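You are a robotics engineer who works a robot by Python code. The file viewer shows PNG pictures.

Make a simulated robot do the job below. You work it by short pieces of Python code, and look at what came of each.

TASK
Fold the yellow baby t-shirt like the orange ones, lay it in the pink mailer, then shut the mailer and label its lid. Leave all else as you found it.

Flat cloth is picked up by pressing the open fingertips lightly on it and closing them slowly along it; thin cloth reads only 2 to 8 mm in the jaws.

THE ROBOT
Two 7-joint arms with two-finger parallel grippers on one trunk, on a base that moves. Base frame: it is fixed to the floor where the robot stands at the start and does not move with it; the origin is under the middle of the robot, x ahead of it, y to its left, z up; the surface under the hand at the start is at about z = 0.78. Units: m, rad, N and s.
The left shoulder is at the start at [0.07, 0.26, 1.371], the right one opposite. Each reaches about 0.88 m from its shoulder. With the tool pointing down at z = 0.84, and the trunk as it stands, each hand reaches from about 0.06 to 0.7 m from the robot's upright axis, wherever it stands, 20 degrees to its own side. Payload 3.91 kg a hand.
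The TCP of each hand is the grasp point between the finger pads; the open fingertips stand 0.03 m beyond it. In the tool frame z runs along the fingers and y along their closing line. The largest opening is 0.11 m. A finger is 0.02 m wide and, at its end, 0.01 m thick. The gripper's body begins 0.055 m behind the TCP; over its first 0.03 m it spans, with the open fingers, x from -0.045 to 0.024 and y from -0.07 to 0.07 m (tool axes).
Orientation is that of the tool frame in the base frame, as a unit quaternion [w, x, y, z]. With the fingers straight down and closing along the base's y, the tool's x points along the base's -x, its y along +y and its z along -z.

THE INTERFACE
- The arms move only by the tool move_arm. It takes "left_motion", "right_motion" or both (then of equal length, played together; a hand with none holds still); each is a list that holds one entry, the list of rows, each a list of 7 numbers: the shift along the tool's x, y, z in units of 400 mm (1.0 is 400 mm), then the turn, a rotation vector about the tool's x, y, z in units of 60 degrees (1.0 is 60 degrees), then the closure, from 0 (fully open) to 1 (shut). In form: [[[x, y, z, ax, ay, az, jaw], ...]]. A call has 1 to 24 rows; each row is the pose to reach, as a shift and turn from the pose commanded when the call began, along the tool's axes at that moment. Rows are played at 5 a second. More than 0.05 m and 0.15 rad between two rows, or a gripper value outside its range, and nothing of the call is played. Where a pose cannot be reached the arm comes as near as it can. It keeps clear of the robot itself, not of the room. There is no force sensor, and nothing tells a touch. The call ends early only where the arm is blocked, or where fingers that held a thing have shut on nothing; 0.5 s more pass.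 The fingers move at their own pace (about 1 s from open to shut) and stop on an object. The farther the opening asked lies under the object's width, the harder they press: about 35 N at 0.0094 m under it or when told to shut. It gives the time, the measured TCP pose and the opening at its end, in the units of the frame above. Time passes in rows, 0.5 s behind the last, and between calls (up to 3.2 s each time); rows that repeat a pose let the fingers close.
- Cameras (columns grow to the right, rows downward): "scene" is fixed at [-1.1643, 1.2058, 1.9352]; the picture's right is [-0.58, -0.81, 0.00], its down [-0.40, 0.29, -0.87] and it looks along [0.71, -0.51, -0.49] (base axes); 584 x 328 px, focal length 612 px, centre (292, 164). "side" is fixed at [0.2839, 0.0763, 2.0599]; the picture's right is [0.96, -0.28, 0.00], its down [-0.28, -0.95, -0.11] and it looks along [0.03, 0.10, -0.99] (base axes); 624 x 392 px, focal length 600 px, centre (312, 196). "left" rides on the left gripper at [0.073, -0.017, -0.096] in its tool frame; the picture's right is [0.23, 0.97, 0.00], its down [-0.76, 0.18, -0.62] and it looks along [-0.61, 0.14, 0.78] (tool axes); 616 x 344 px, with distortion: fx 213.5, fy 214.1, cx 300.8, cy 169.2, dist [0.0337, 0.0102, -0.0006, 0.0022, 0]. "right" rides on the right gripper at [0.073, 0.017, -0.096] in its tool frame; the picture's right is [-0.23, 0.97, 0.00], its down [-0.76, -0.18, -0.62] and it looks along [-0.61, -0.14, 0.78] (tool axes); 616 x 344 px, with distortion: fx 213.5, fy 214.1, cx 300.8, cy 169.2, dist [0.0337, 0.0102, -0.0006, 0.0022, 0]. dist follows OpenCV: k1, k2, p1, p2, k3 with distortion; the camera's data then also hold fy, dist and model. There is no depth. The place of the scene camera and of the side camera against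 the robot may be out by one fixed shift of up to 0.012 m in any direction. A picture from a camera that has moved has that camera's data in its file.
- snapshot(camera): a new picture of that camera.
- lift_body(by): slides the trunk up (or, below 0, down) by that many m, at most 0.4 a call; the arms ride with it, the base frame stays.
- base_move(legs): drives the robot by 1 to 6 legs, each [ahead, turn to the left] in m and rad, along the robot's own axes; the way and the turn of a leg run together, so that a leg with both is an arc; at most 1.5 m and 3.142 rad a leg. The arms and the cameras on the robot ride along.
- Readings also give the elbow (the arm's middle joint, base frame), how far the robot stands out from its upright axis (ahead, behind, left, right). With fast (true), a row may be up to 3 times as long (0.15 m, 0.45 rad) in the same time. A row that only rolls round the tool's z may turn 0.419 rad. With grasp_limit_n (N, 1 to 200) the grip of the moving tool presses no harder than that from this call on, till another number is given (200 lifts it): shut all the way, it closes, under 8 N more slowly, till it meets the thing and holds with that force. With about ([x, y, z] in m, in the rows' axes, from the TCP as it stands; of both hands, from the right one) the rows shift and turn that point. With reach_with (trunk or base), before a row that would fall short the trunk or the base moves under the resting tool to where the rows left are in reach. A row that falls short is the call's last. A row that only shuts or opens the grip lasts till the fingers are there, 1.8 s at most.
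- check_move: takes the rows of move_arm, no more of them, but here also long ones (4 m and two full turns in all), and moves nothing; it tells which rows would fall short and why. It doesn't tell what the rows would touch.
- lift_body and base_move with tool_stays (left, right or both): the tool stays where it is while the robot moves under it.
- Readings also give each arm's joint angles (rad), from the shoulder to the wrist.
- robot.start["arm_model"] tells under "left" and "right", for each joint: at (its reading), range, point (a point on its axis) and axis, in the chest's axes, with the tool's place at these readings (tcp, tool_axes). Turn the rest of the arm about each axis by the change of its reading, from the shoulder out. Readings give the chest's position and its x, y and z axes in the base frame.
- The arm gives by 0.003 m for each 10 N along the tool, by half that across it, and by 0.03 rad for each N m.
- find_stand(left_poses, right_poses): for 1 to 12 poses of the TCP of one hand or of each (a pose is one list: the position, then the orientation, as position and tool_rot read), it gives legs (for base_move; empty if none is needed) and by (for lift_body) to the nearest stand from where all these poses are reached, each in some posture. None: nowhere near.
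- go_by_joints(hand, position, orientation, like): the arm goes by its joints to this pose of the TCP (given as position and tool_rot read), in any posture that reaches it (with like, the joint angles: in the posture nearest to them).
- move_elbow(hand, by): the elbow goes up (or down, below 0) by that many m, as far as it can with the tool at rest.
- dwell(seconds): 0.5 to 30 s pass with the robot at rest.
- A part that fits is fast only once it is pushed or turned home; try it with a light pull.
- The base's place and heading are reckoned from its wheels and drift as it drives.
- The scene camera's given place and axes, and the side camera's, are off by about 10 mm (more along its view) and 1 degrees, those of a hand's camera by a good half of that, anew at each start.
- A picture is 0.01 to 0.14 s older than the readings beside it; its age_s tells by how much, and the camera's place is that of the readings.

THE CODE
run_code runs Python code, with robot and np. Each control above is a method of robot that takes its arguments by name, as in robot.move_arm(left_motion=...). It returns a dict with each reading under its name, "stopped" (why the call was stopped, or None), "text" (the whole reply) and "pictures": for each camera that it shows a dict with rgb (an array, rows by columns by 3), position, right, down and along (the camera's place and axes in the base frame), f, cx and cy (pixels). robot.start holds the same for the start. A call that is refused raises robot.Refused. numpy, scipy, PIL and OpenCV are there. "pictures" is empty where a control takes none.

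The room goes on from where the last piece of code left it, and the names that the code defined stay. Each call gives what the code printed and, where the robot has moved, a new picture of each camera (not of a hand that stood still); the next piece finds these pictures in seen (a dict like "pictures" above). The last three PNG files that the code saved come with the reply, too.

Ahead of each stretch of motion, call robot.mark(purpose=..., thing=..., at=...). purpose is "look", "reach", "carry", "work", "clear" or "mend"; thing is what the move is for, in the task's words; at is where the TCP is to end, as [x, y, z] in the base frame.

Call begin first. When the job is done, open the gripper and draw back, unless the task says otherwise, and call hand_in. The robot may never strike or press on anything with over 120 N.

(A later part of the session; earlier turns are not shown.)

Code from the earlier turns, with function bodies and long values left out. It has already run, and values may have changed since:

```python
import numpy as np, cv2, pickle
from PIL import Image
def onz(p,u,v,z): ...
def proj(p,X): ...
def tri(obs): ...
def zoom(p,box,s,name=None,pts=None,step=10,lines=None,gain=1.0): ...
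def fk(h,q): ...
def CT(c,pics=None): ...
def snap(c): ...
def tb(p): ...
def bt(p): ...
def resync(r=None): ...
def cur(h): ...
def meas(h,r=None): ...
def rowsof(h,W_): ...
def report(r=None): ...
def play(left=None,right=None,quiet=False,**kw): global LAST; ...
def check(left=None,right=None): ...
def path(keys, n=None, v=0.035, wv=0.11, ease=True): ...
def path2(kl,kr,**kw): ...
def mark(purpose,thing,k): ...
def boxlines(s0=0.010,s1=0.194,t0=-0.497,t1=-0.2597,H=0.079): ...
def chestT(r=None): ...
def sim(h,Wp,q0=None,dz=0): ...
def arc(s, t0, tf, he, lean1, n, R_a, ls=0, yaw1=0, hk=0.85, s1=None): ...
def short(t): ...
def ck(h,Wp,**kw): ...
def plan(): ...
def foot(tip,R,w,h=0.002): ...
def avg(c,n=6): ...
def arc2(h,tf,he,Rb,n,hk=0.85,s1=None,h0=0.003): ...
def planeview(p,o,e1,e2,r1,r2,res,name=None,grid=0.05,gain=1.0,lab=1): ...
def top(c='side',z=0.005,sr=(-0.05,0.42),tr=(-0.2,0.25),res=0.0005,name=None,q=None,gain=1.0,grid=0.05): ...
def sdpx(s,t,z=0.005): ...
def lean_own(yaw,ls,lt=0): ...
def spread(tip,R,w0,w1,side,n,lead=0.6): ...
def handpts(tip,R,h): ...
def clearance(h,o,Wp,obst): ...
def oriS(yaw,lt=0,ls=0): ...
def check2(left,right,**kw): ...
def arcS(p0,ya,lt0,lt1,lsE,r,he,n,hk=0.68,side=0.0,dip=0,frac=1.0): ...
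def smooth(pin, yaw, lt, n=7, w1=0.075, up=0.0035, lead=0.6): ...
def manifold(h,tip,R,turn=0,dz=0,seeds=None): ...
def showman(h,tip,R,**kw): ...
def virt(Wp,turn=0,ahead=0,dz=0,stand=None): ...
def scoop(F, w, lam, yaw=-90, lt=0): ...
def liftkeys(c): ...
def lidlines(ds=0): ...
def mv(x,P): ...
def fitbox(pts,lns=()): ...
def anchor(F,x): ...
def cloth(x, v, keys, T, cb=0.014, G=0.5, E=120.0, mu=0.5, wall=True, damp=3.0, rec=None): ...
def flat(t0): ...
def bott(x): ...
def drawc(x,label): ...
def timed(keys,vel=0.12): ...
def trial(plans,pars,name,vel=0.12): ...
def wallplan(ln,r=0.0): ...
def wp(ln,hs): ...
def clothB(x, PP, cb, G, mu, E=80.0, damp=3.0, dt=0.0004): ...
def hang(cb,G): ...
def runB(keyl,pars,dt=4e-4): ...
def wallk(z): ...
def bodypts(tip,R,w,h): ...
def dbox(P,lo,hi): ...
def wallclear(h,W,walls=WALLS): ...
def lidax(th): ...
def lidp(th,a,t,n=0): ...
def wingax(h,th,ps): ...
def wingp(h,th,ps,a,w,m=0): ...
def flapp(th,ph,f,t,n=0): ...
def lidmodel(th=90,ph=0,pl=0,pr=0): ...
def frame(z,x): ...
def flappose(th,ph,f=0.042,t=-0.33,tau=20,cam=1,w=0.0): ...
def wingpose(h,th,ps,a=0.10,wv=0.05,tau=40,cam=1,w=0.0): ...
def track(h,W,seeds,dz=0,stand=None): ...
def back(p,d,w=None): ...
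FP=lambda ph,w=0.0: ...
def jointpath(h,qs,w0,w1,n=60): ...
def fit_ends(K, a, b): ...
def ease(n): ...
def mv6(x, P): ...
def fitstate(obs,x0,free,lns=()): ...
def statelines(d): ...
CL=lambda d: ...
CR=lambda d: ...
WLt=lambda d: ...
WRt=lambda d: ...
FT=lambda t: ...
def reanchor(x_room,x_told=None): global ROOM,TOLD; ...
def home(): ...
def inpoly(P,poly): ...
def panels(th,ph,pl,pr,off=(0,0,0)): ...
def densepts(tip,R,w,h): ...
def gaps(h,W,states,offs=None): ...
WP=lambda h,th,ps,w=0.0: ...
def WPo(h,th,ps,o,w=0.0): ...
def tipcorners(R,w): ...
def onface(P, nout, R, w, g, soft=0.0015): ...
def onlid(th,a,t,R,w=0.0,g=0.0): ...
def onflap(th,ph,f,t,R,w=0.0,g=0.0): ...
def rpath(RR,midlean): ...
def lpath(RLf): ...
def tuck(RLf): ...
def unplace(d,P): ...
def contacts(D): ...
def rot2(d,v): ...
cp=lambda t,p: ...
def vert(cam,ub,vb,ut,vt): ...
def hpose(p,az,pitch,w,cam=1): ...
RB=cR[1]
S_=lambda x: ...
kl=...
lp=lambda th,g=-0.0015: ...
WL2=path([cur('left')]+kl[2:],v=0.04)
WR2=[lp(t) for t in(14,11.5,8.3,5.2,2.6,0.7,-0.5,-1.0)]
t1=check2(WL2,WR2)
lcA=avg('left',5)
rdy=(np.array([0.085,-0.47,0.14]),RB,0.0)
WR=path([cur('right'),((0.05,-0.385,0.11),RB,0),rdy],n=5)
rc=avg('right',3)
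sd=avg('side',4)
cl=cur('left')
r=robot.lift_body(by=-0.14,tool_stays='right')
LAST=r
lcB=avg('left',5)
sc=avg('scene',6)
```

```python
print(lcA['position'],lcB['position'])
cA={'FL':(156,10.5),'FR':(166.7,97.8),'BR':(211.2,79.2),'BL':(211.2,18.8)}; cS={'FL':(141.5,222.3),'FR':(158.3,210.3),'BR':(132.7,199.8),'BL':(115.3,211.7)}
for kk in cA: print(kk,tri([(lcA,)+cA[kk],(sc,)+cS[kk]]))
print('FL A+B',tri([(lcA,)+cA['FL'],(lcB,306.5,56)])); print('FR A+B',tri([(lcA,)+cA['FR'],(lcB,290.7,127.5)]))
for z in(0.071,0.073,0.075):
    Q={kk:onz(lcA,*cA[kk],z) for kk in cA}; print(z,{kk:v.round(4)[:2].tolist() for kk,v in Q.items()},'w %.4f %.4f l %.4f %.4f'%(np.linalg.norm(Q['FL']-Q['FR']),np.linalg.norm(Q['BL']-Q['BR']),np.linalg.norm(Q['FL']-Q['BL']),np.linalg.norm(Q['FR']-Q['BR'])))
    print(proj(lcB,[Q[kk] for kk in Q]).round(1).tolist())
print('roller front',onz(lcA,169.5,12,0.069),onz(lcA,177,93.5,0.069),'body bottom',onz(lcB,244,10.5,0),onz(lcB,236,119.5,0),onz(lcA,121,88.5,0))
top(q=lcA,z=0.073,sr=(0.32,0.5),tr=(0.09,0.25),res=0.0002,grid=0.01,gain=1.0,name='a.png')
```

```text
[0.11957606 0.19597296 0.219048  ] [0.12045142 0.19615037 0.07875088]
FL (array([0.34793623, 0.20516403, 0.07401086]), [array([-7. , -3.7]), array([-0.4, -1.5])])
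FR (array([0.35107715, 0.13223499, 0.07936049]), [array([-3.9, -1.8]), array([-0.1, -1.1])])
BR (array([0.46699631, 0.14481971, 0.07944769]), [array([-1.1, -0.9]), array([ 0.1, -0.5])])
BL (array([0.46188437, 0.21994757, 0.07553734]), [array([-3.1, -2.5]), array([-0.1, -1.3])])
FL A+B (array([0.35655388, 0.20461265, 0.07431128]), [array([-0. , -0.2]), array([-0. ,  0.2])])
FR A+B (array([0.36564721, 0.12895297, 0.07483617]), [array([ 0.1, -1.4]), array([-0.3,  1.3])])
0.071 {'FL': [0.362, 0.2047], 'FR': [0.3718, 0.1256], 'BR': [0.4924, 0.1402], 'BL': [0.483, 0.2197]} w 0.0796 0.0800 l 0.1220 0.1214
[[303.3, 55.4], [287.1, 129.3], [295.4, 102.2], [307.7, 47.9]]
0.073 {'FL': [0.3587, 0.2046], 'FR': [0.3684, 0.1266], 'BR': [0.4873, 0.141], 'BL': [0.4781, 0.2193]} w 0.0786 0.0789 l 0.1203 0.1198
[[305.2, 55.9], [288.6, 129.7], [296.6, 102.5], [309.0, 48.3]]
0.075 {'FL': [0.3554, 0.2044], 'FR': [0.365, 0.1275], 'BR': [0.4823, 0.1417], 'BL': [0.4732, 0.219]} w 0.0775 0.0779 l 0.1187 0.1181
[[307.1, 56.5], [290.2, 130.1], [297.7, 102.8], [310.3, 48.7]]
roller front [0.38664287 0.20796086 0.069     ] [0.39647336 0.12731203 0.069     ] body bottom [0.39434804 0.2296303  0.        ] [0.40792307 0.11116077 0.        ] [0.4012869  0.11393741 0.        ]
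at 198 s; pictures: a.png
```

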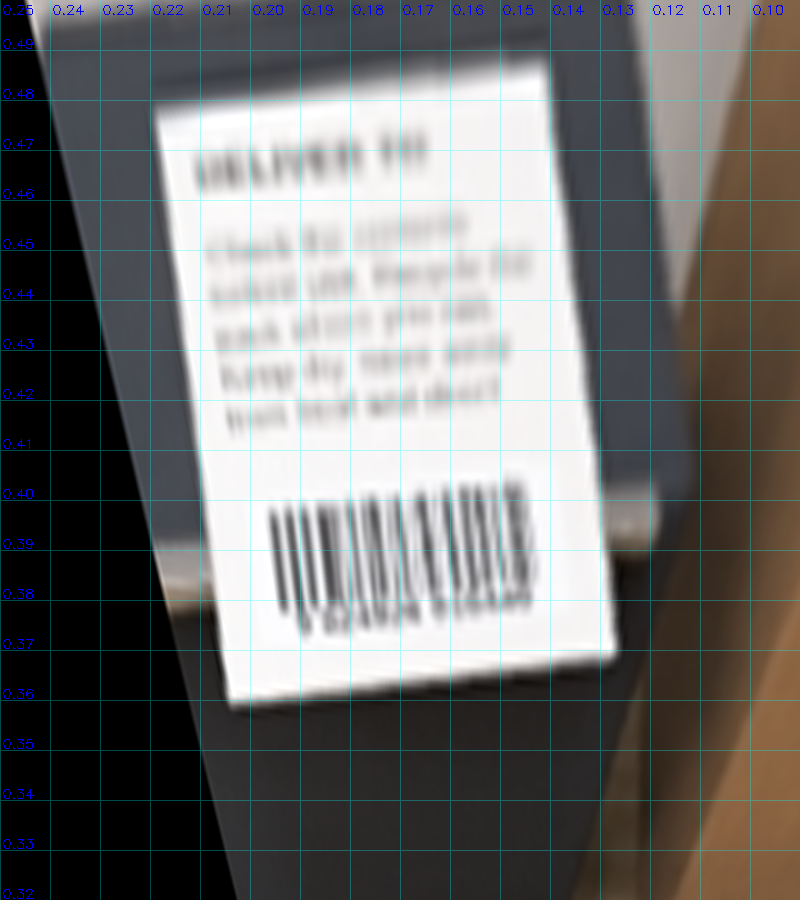

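```python
c,Rch=chestT(); q=np.array(LAST['left_joint angles']); p_,R_,pts,axs=fk('left',q); pts=pts@Rch.T+c; axs=axs@Rch.T
print(pts.round(3)); print(axs.round(2))
def cyl(cen,ax,r,l0,l1):
    u=np.cross(ax,[0.1,0.2,1]); u/=np.linalg.norm(u); v=np.cross(ax,u); a=np.linspace(0,2*np.pi,25)
    return [[cen+l*ax+r*(np.cos(x)*u+np.sin(x)*v) for x in a] for l in(l0,l1)]
sd=avg('side',4); sc=avg('scene',6)
Ls=cyl(pts[4],axs[4],0.043,-0.055,0.055)+cyl(pts[5],axs[5],0.036,-0.04,0.04)
zoom(sc,(180,190,310,280),9,'a.png',gain=1.5,lines=Ls); zoom(sd,(120,10,290,150),7,'b.png',gain=1.5,lines=Ls)
```

```text
[[-0.279 -0.185  0.505]
 [-0.28  -0.113  0.505]
 [-0.263 -0.027  0.433]
 [-0.201  0.158  0.252]
 [-0.026  0.106  0.105]
 [ 0.051  0.108  0.107]
 [ 0.105  0.12   0.102]]
[[ 0.02 -1.   -0.  ]
 [ 0.97  0.02  0.25]
 [-0.15 -0.76  0.63]
 [-0.66 -0.4  -0.64]
 [ 0.01 -0.85  0.53]
 [ 0.04 -0.53 -0.85]
 [-0.97 -0.21  0.09]]
at 198 s; pictures: a.png, b.png
```

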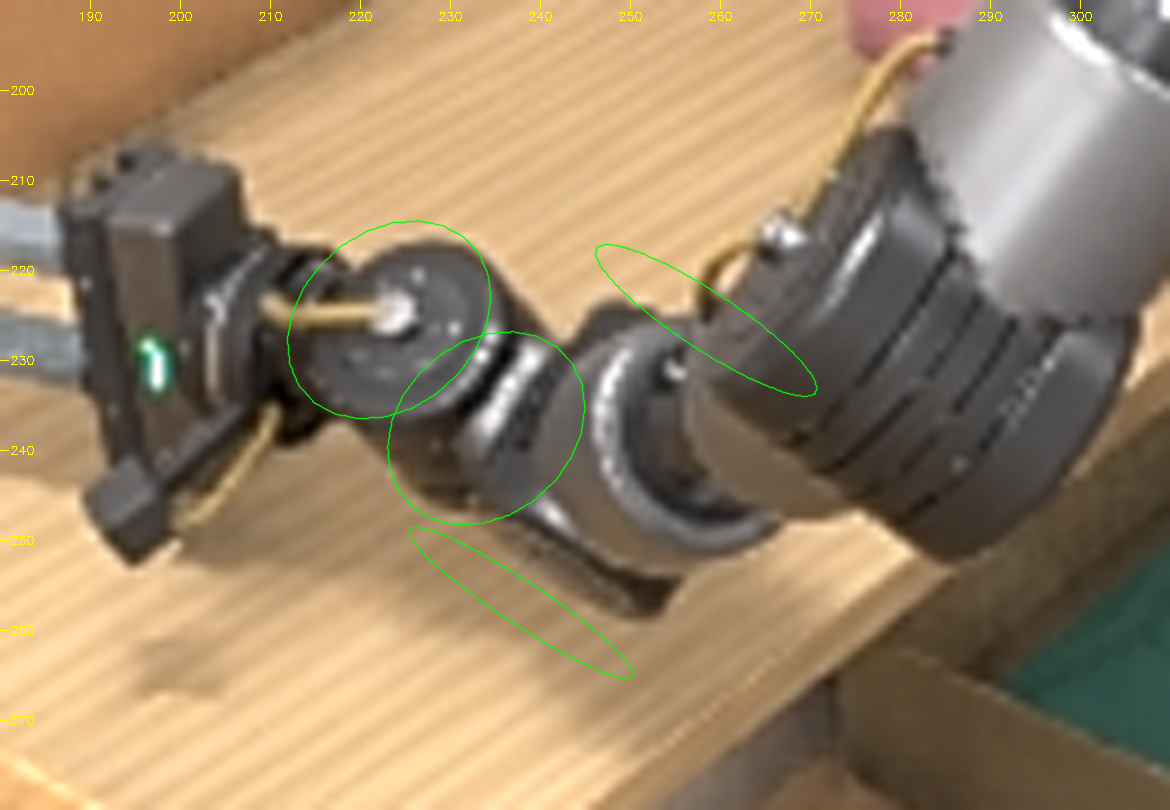

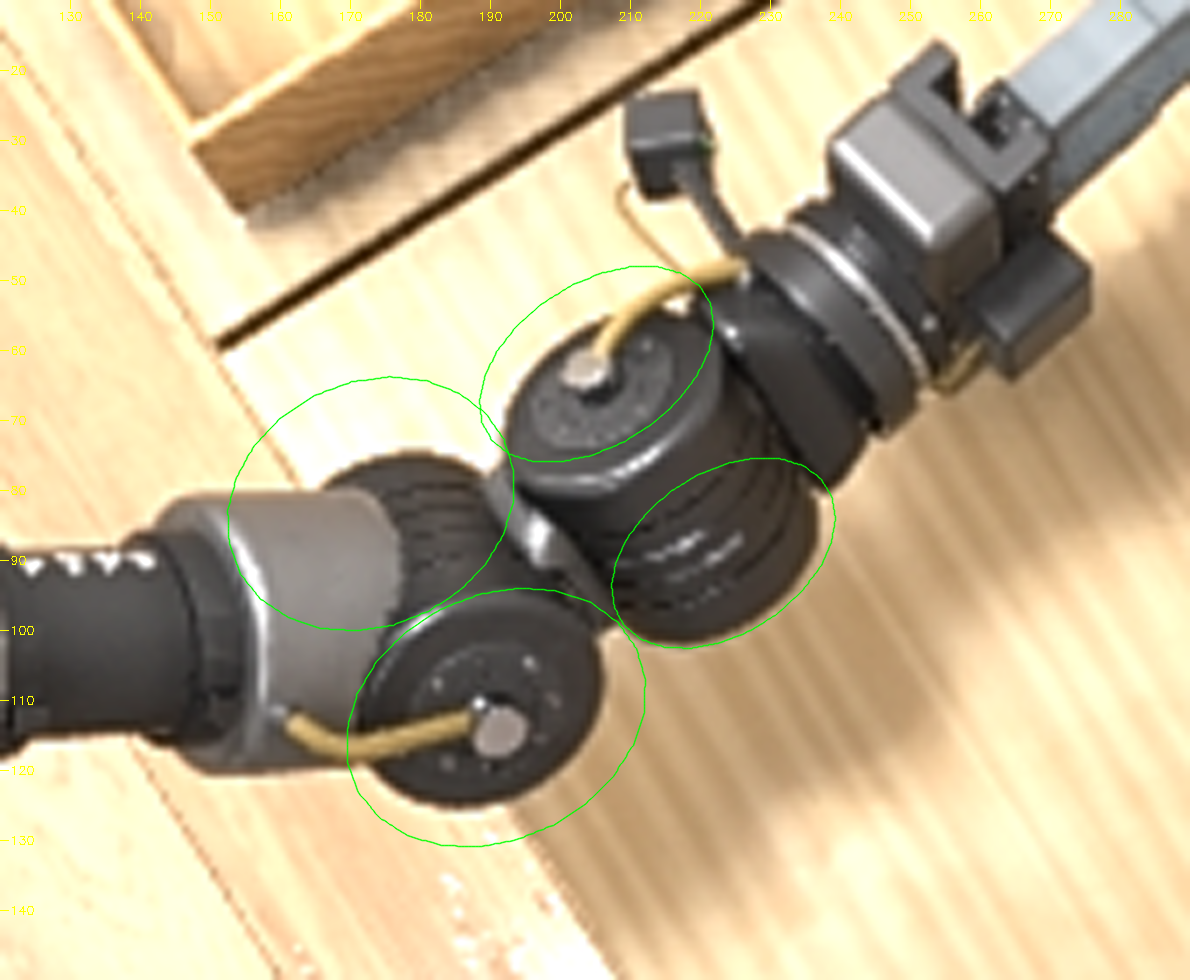

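```python
LAX=7.1; ua=np.array([np.cos(np.radians(LAX)),np.sin(np.radians(LAX)),0]); LF=np.array([0.361,0.1662,0.0745])
pk=hpose(LF+0.0165*ua,12,1.5,0.024); W=path([cur('left'),back(pk,0.035),pk],n=6)
o=sim('left',W); print(ck('left',W),o[-1][0].round(2),o[-1][2][3:].round(3).tolist(),densepts(*pk,'left')[:,2].min())
if ck('left',W)=='OK':
    mark('reach','label',pk); r=play(left=W)
    lc=avg('left',4); sc=avg('scene',6)
    vb=np.array([-ua[1],ua[0],0]); LAB=[LF+0.039*vb,LF-0.039*vb,LF-0.039*vb+0.119*ua,LF+0.039*vb+0.119*ua,LF+0.039*vb]
    zoom(lc,(200,0,420,220),4.5,'a.png',gain=1.3,lines=[LAB]); zoom(sc,(100,185,190,255),12,'b.png',gain=1.2)
```

```text
OK [ 0.56  0.56 -0.92  0.69  0.61  0.11 -0.45] [[-0.092, 0.073, 0.233], [0.089, 0.099, 0.086], [0.162, 0.123, 0.08], [0.216, 0.134, 0.079]] 0.01074765715778242
left tip [0.3767 0.1672 0.0741] err [-0.7 -1.1 -0.4] rot 0.2 w 0.024 elbow [-0.09  0.07  0.23] q [ 0.55  0.56 -0.9   0.7   0.6   0.11 -0.47]
right tip [ 0.0859 -0.4704  0.1399] err [ 0.1 -0.2 -0.5] rot 0.1 w 0.0 elbow [ 0.05 -0.84  0.44] q [ 1.38  0.66 -1.7   2.07 -0.95 -0.13  2.53]
t 199.6 chest h 0.506 stopped None
at 200 s; pictures: scene, left, side, a.png, b.png
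```

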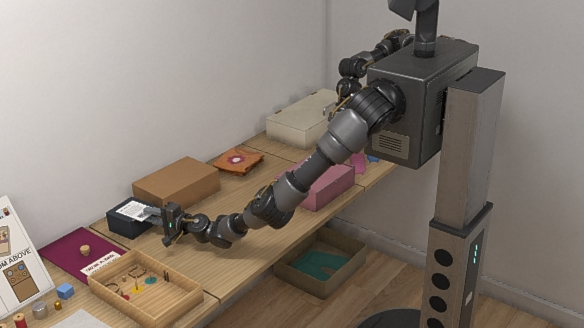

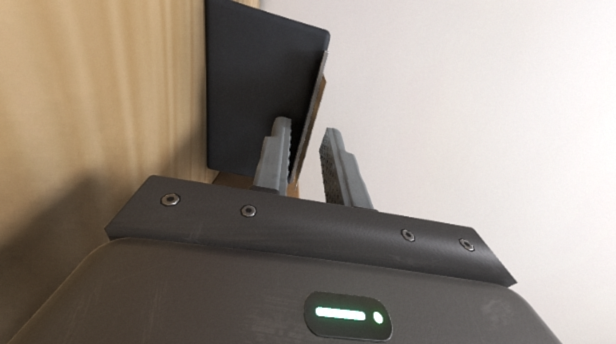

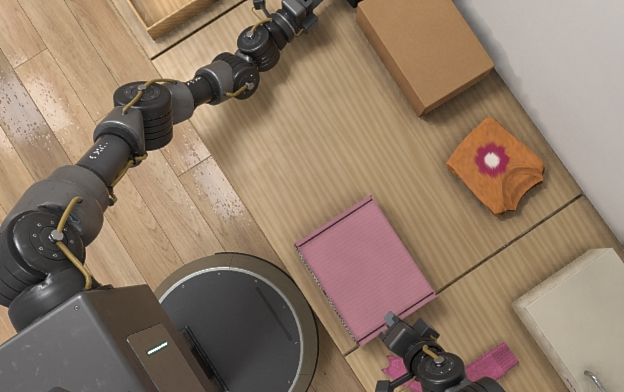

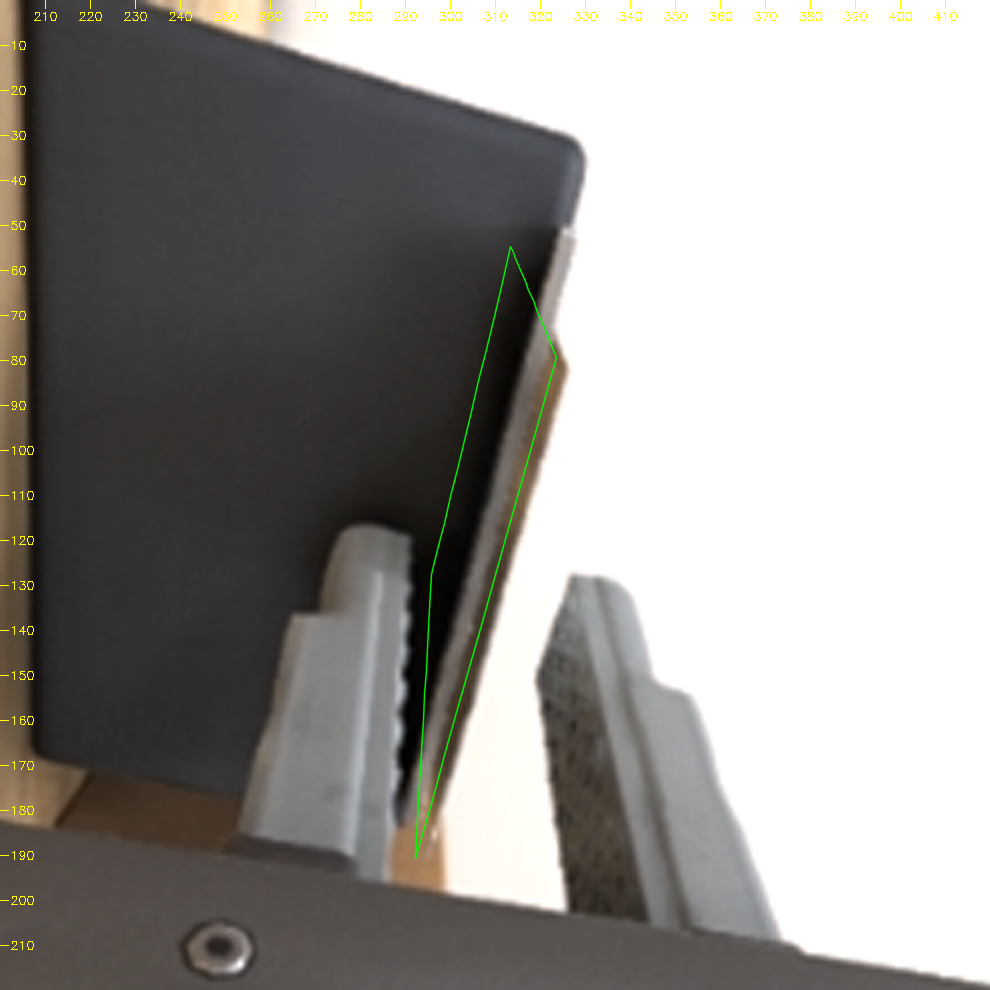

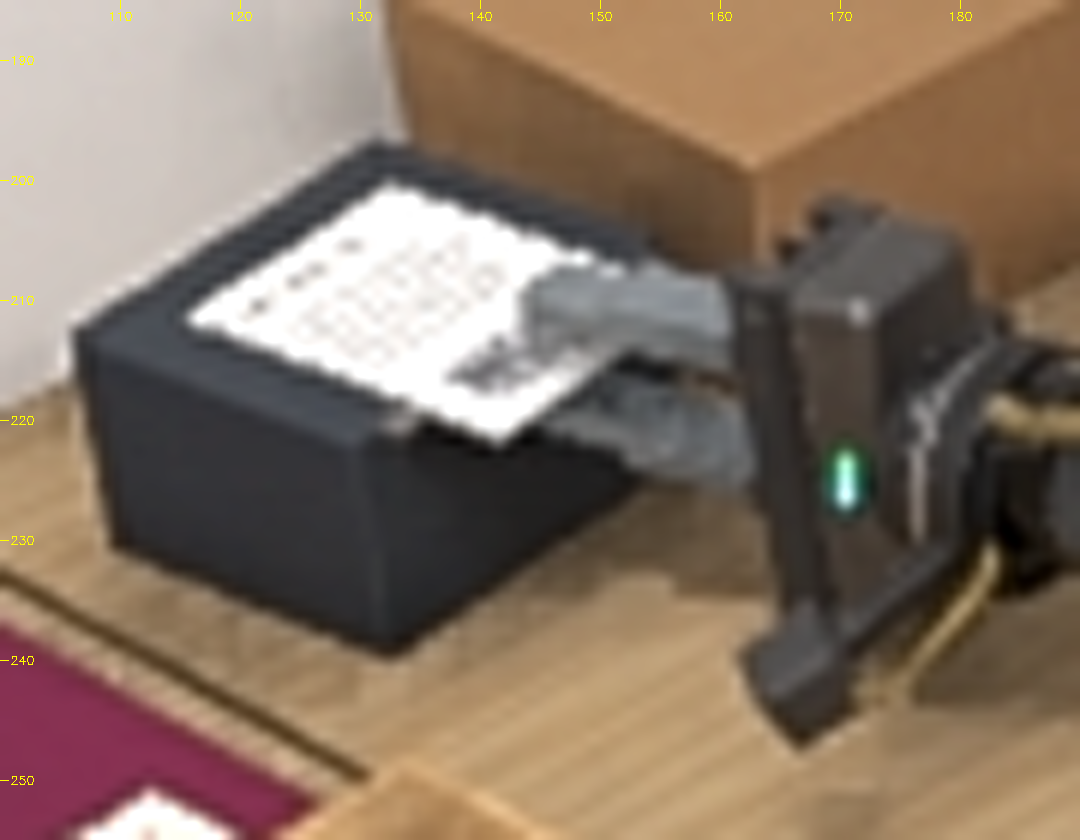

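```python
report()
print(LF,ua,LAX)
```

```text
left tip [0.3767 0.1672 0.0741] err [-0.7 -1.1 -0.4] rot 0.2 w 0.024 elbow [-0.09  0.07  0.23] q [ 0.55  0.56 -0.9   0.7   0.6   0.11 -0.47]
right tip [ 0.0859 -0.4704  0.1399] err [ 0.1 -0.2 -0.5] rot 0.1 w 0.0 elbow [ 0.05 -0.84  0.44] q [ 1.38  0.66 -1.7   2.07 -0.95 -0.13  2.53]
t 199.6 chest h 0.506 stopped None
[0.361  0.1662 0.0745] [0.99233194 0.12360148 0.        ] 7.1
at 200 s; pictures: none, as the robot has not moved
```

```python
S0=avg('side',6); C0=avg('scene',6); L0=avg('left',4)
Image.fromarray(cv2.resize(S0['rgb'],None,fx=2,fy=2,interpolation=cv2.INTER_CUBIC)).save('a.png')
Image.fromarray(cv2.resize(C0['rgb'],None,fx=2,fy=2,interpolation=cv2.INTER_CUBIC)).save('b.png')
Image.fromarray(cv2.resize(L0['rgb'],None,fx=2,fy=2,interpolation=cv2.INTER_CUBIC)).save('c.png')
```

```text
at 200 s; pictures: a.png, b.png, c.png
```

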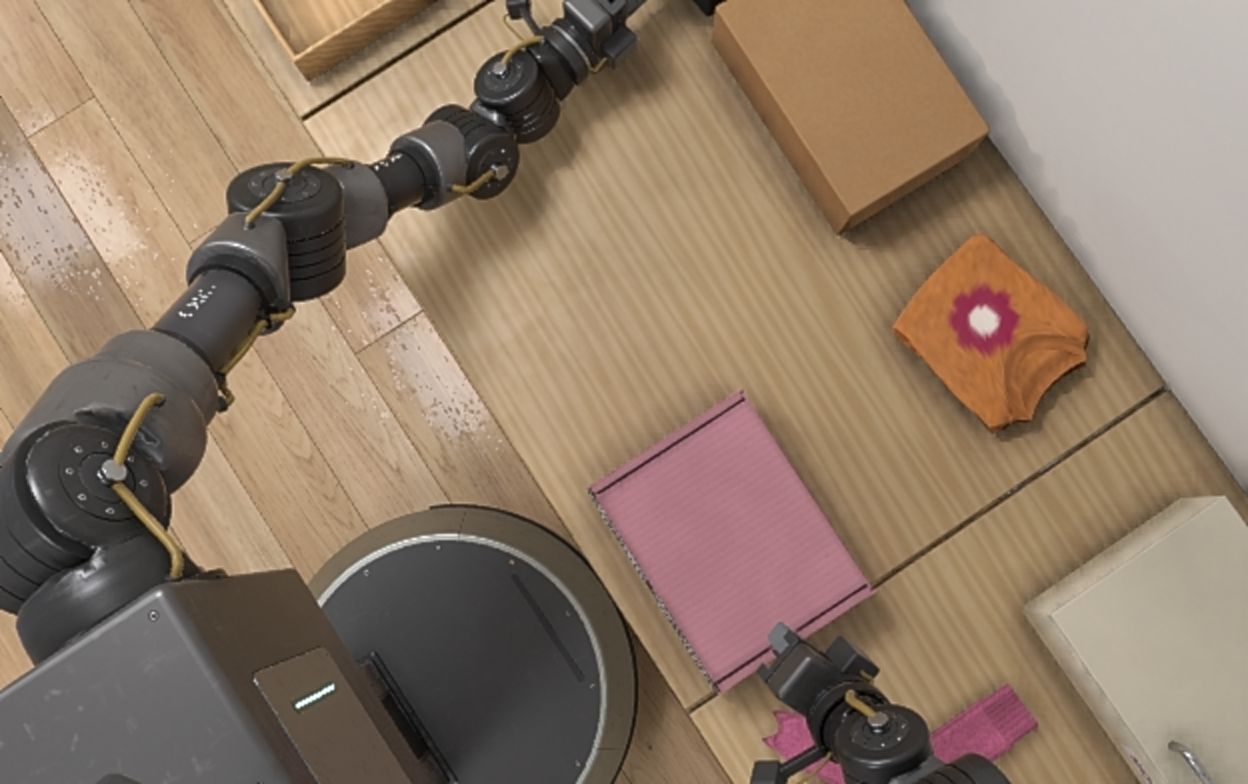

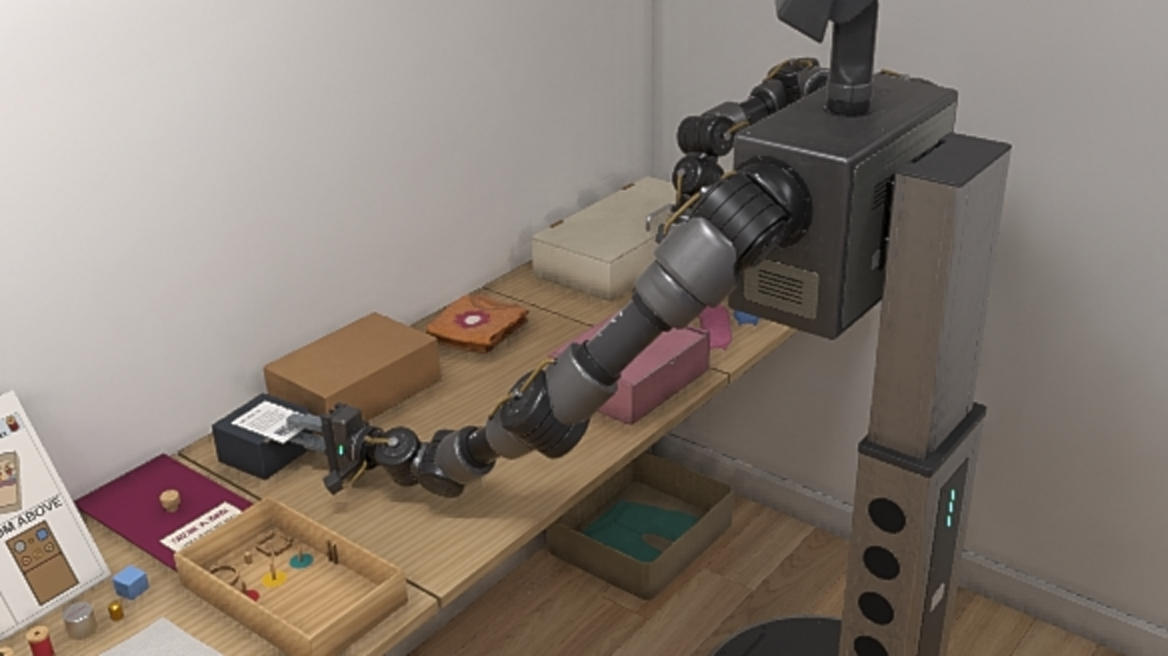

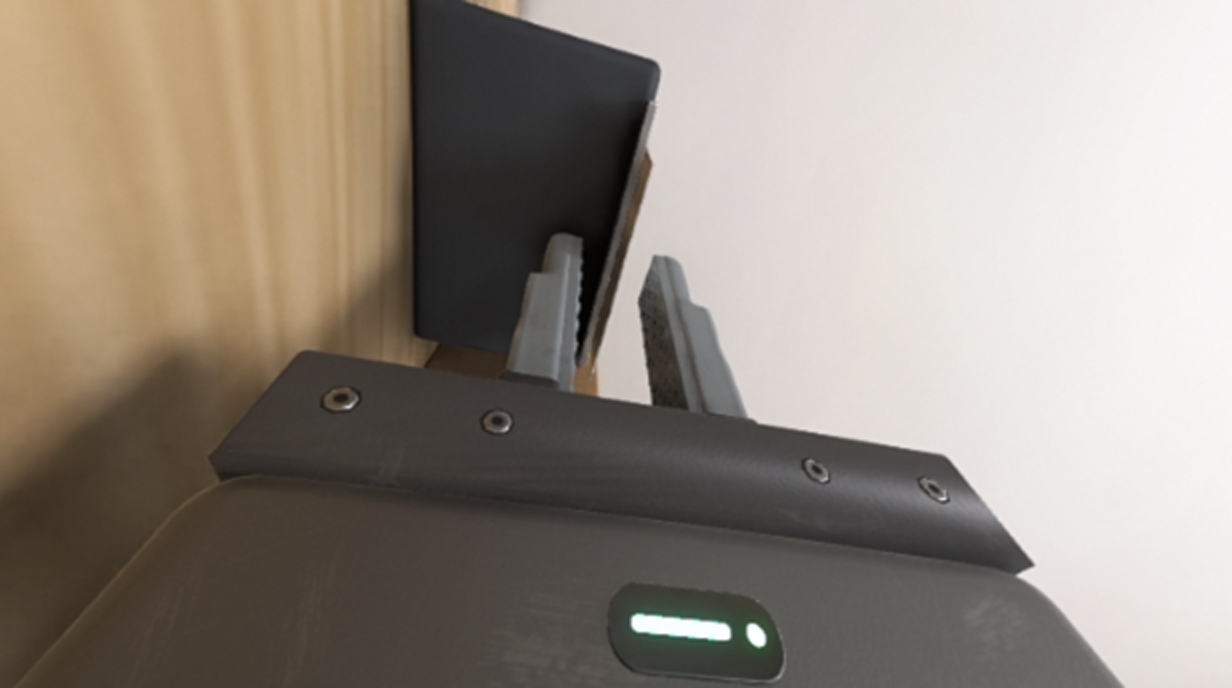

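```python
g0=hpose(LF+0.0175*ua+[0,0,0.0012],12,1.5,0.024)
g1=(g0[0],g0[1],0.0)
mark('reach','label',g1)
play(left=[(g0[0],g0[1],0.012),g1])
L1=snap('left')
zoom(L1,(220,20,420,230),4,'a.png')
```

```text
left tip [0.3779 0.1677 0.0761] err [-0.5 -0.7  0.4] rot 0.2 w 0.0004 elbow [-0.09  0.07  0.23] q [ 0.56  0.56 -0.9   0.7   0.6   0.11 -0.47]
right tip [ 0.0856 -0.4705  0.14  ] err [-0.2 -0.3 -0.4] rot 0.0 w 0.0 elbow [ 0.05 -0.84  0.44] q [ 1.38  0.67 -1.7   2.07 -0.95 -0.13  2.53]
t 200.6 chest h 0.506 stopped None
at 201 s; pictures: scene, left, side, a.png
```

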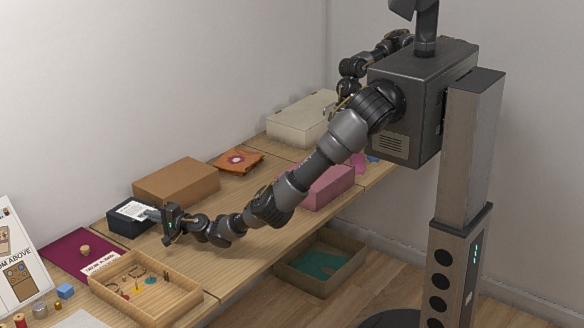

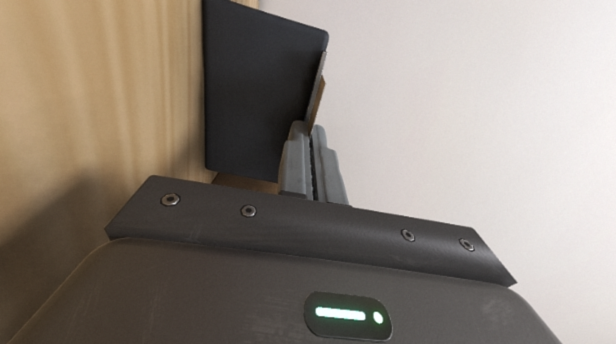

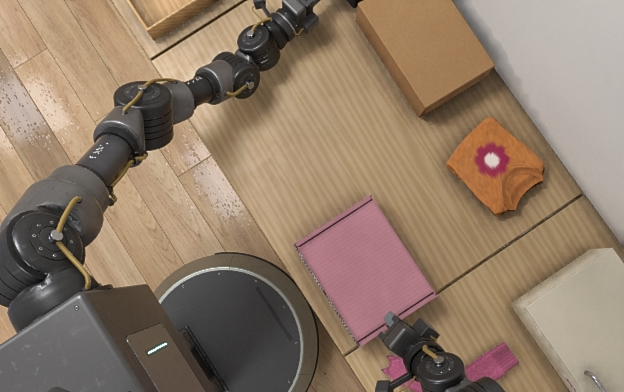

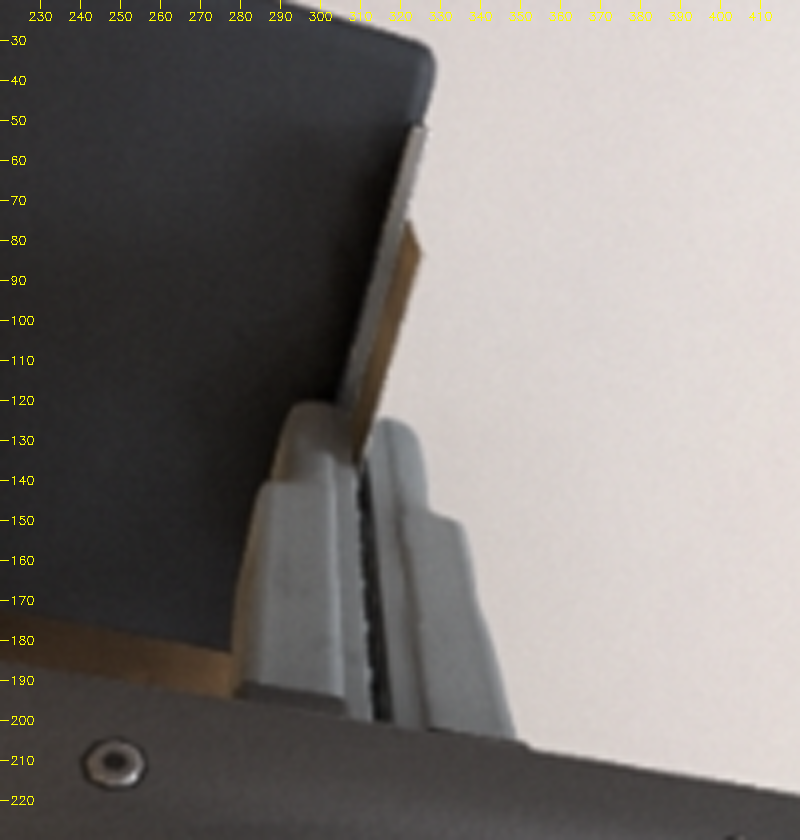

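```python
C1=avg('scene',4)
k0=cur('left')
k1=hpose(k0[0]-0.032*ua+[0,0,0.006],12,1.5,0.0)
mark('work','label',k1)
play(left=path([k0,k1],n=5))
C2=avg('scene',4)
a=zoom(C1,(90,180,190,255),7); b=zoom(C2,(90,180,190,255),7)
Image.fromarray(np.hstack([a,b])).save('a.png')
L2=snap('left'); zoom(L2,(180,0,420,230),4,'b.png')
```

```text
left tip [0.3459 0.1645 0.0817] err [-0.8  0.1 -0. ] rot 0.1 w 0.0 elbow [-0.13  0.1   0.23] q [ 0.45  0.66 -0.9   0.94  0.65 -0.   -0.5 ]
right tip [ 0.0853 -0.4702  0.1401] err [-0.5  0.  -0.3] rot 0.1 w 0.0 elbow [ 0.05 -0.84  0.44] q [ 1.38  0.67 -1.7   2.07 -0.95 -0.13  2.53]
t 202.2 chest h 0.506 stopped None
at 202 s; pictures: scene, left, side, a.png, b.png
```

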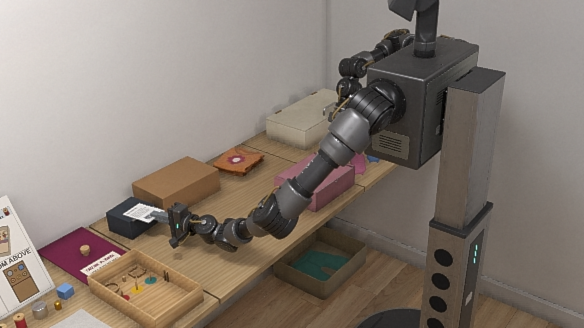

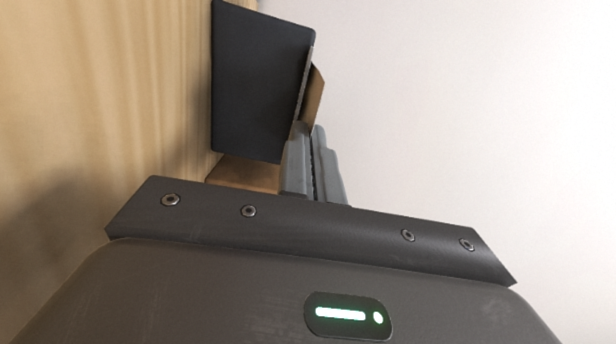

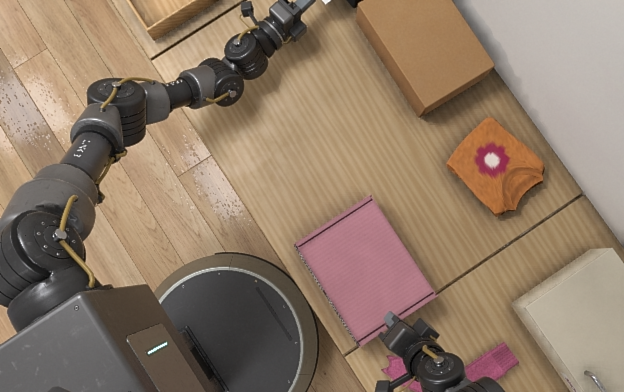

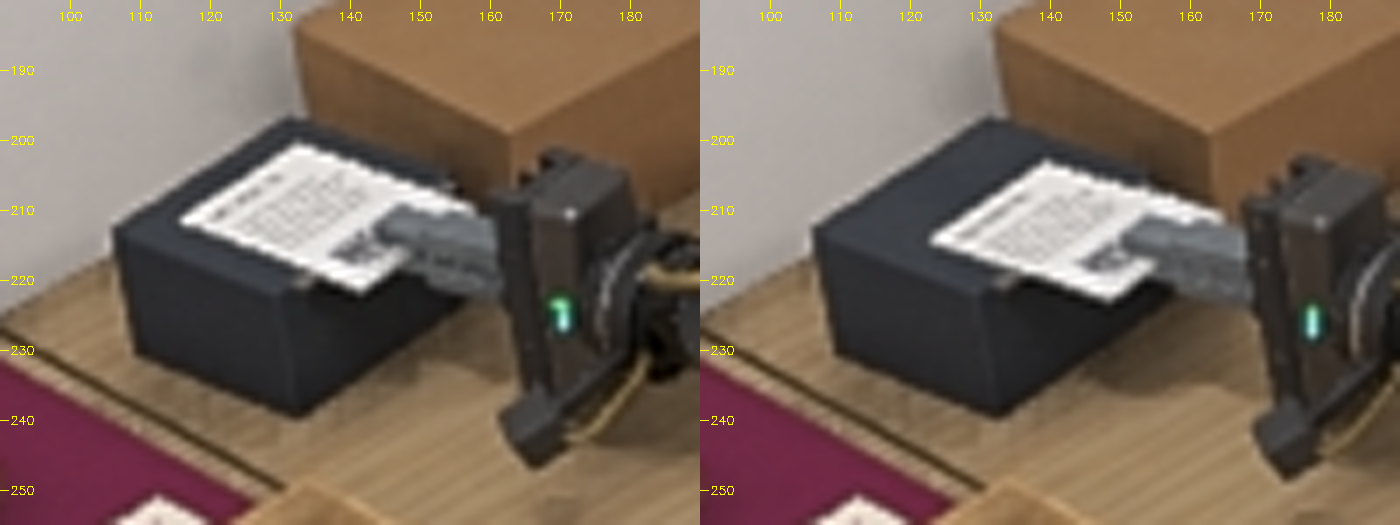

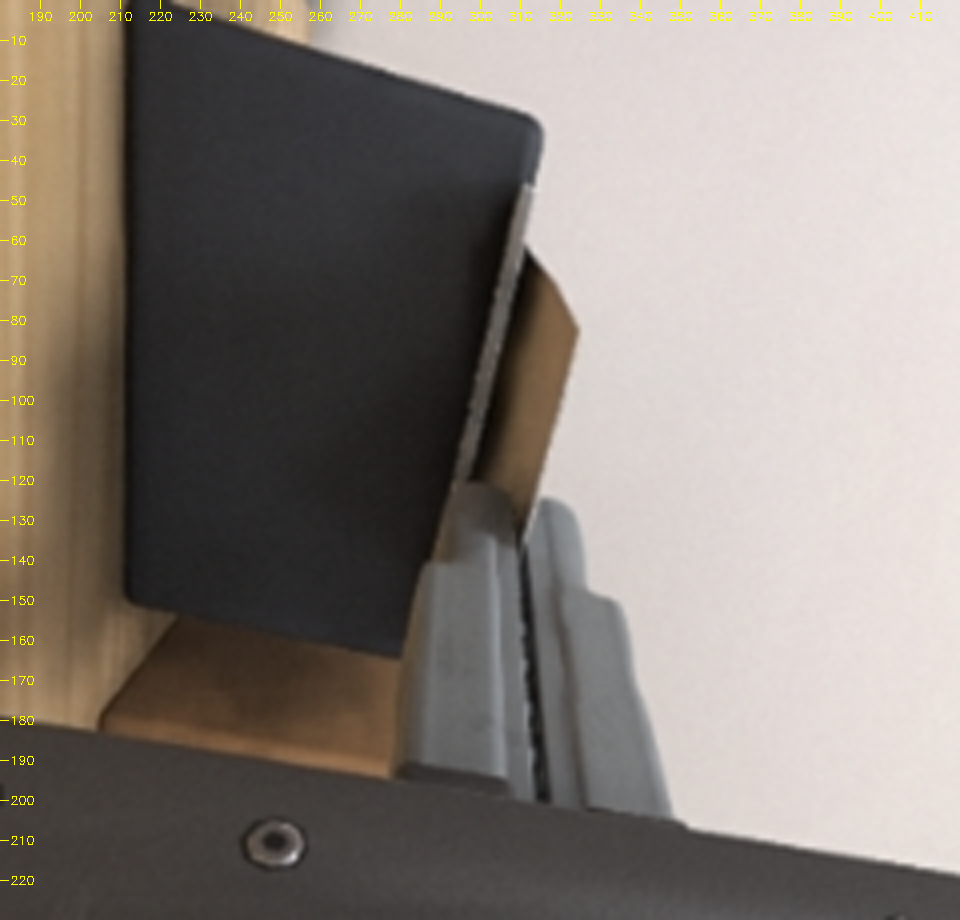

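```python
k0=cur('left')
K=[k0,hpose((0.275,0.150,0.104),9,2,0),hpose((0.235,0.06,0.145),-12,4,0),hpose((0.20,-0.09,0.17),-42,6,0)]
K2=[K[-1],hpose((0.135,-0.24,0.15),-72,10,0),hpose((0.10,-0.335,0.115),-85,12,0),hpose((0.10,-0.335,0.097),-85,12,0)]
W=path(K); W2=path(K2)
print(len(W),len(W2))
o=sim('left',W+W2)
for w,(q,e,J,m) in zip(W+W2,o):
    print(w[0].round(3),q.round(2),'e',np.round(e,4),'m %.2f'%m,'elb',J[3].round(2) if np.ndim(J)>1 else J.round(2), 'wr',J[5].round(2) if np.ndim(J)>1 else '')
print(ck('left',W))
```

```text
13 11
[0.327 0.163 0.086] [ 0.4   0.72 -0.91  1.05  0.67 -0.04 -0.51] e 0.0 m 0.80 elb [-0.15  0.12  0.24] wr [0.11 0.12 0.09]
[0.304 0.16  0.093] [ 0.34  0.78 -0.91  1.18  0.7  -0.08 -0.52] e 0.0 m 0.77 elb [-0.17  0.14  0.24] wr [0.09 0.12 0.1 ]
[0.281 0.153 0.101] [ 0.28  0.84 -0.92  1.3   0.73 -0.12 -0.54] e 0.0 m 0.73 elb [-0.19  0.15  0.25] wr [0.06 0.12 0.11]
[0.266 0.141 0.111] [ 0.25  0.9  -0.93  1.4   0.72 -0.11 -0.53] e 0.0 m 0.74 elb [-0.21  0.17  0.26] wr [0.05 0.12 0.12]
[0.253 0.118 0.124] [ 0.23  0.97 -0.95  1.5   0.7  -0.08 -0.53] e 0.0 m 0.77 elb [-0.22  0.19  0.28] wr [0.03 0.12 0.13]
[0.243 0.087 0.136] [ 0.23  1.02 -0.98  1.59  0.66 -0.05 -0.54] e 0.0 m 0.81 elb [-0.22  0.2   0.3 ] wr [0.02 0.11 0.15]
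[0.234 0.057 0.146] [ 0.24  1.06 -1.    1.66  0.61 -0.01 -0.55] e 0.0 m 0.85 elb [-0.22  0.21  0.31] wr [0.02 0.11 0.16]
[0.225 0.028 0.153] [ 0.26  1.09 -1.03  1.71  0.56  0.04 -0.56] e 0.0 m 0.80 elb [-0.22  0.21  0.32] wr [0.02 0.1  0.17]
[ 0.218 -0.001  0.159] [ 0.29  1.1  -1.05  1.75  0.5   0.09 -0.57] e 0.0 m 0.77 elb [-0.22  0.21  0.32] wr [0.02 0.09 0.18]
[ 0.211 -0.028  0.164] [ 0.32  1.11 -1.07  1.78  0.43  0.13 -0.59] e 0.0 m 0.74 elb [-0.21  0.22  0.33] wr [0.02 0.08 0.18]
[ 0.206 -0.052  0.167] [ 0.36  1.11 -1.08  1.79  0.37  0.16 -0.6 ] e 0.0 m 0.72 elb [-0.21  0.21  0.33] wr [0.03 0.07 0.19]
[ 0.202 -0.074  0.169] [ 0.39  1.1  -1.1   1.8   0.31  0.19 -0.61] e 0.0 m 0.71 elb [-0.2   0.21  0.33] wr [0.03 0.06 0.19]
[ 0.2  -0.09  0.17] [ 0.42  1.09 -1.11  1.81  0.27  0.21 -0.62] e 0.0 m 0.71 elb [-0.19  0.21  0.33] wr [0.04 0.06 0.19]
[ 0.193 -0.105  0.17 ] [ 0.43  1.08 -1.12  1.82  0.23  0.23 -0.63] e 0.0 m 0.70 elb [-0.19  0.21  0.33] wr [0.04 0.05 0.19]
[ 0.184 -0.125  0.168] [ 0.46  1.07 -1.14  1.83  0.18  0.25 -0.65] e 0.0 m 0.69 elb [-0.18  0.21  0.33] wr [0.04 0.04 0.2 ]
[ 0.173 -0.15   0.166] [ 0.5   1.05 -1.17  1.83  0.11  0.28 -0.68] e 0.0 m 0.68 elb [-0.18  0.2   0.32] wr [0.04 0.03 0.2 ]
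[ 0.161 -0.177  0.162] [ 0.54  1.02 -1.2   1.83  0.04  0.31 -0.7 ] e 0.0 m 0.68 elb [-0.16  0.2   0.32] wr [0.05 0.01 0.19]
[ 0.149 -0.206  0.157] [ 0.58  0.98 -1.23  1.83 -0.04  0.34 -0.73] e 0.0 m 0.69 elb [-0.15  0.19  0.32] wr [ 0.06 -0.01  0.19]
[ 0.137 -0.236  0.151] [ 0.63  0.93 -1.26  1.81 -0.12  0.37 -0.76] e 0.0 m 0.71 elb [-0.13  0.18  0.31] wr [ 0.07 -0.03  0.19]
[ 0.124 -0.269  0.144] [ 0.66  0.87 -1.3   1.8  -0.17  0.35 -0.79] e 0.0 m 0.71 elb [-0.12  0.16  0.3 ] wr [ 0.07 -0.06  0.18]
[ 0.111 -0.305  0.136] [ 0.68  0.8  -1.33  1.79 -0.21  0.33 -0.81] e 0.0 m 0.72 elb [-0.1   0.14  0.29] wr [ 0.07 -0.09  0.18]
[ 0.102 -0.328  0.126] [ 0.7   0.74 -1.36  1.76 -0.25  0.33 -0.84] e 0.0 m 0.75 elb [-0.09  0.12  0.28] wr [ 0.07 -0.11  0.17]
[ 0.1   -0.335  0.114] [ 0.72  0.71 -1.38  1.71 -0.28  0.38 -0.86] e 0.0 m 0.81 elb [-0.08  0.12  0.28] wr [ 0.08 -0.12  0.16]
[ 0.1   -0.335  0.097] [ 0.7   0.69 -1.39  1.66 -0.27  0.41 -0.89] e 0.0 m 0.86 elb [-0.08  0.11  0.27] wr [ 0.08 -0.12  0.14]
OK
at 202 s; pictures: scene, side
```

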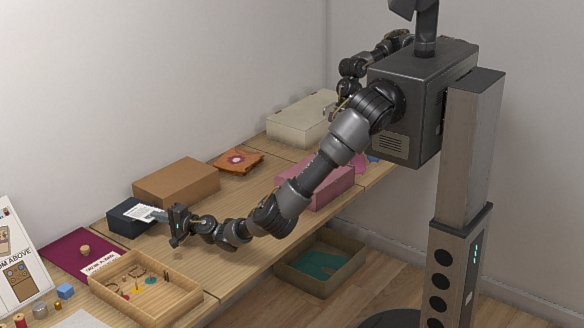

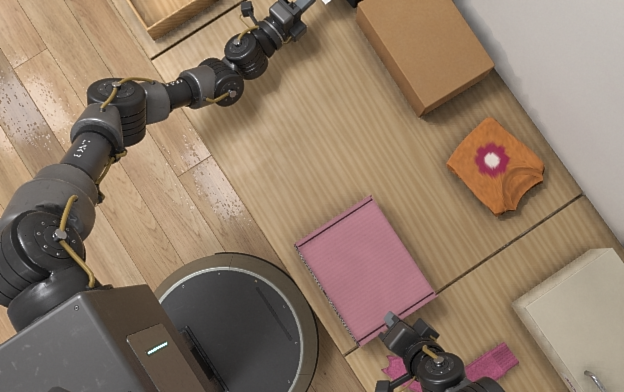

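```python
mark('carry','label',K[-1])
play(left=W)
S3=avg('side',4); C3=avg('scene',4); L3=snap('left')
zoom(S3,(260,70,460,260),4.5,'a.png')
zoom(C3,(90,130,340,260),5,'b.png')
zoom(L3,(180,0,420,230),4,'c.png')
```

```text
left tip [ 0.1987 -0.0898  0.1703] err [-1.3  0.2  0.3] rot 0.1 w 0.0 elbow [-0.19  0.21  0.33] q [ 0.42  1.09 -1.13  1.81  0.28  0.21 -0.62]
right tip [ 0.0854 -0.4703  0.1401] err [-0.3 -0.  -0.3] rot 0.0 w 0.0 elbow [ 0.05 -0.84  0.44] q [ 1.38  0.67 -1.7   2.07 -0.95 -0.13  2.53]
t 205.4 chest h 0.505 stopped None
at 205 s; pictures: scene, left, side, a.png, b.png, c.png
```

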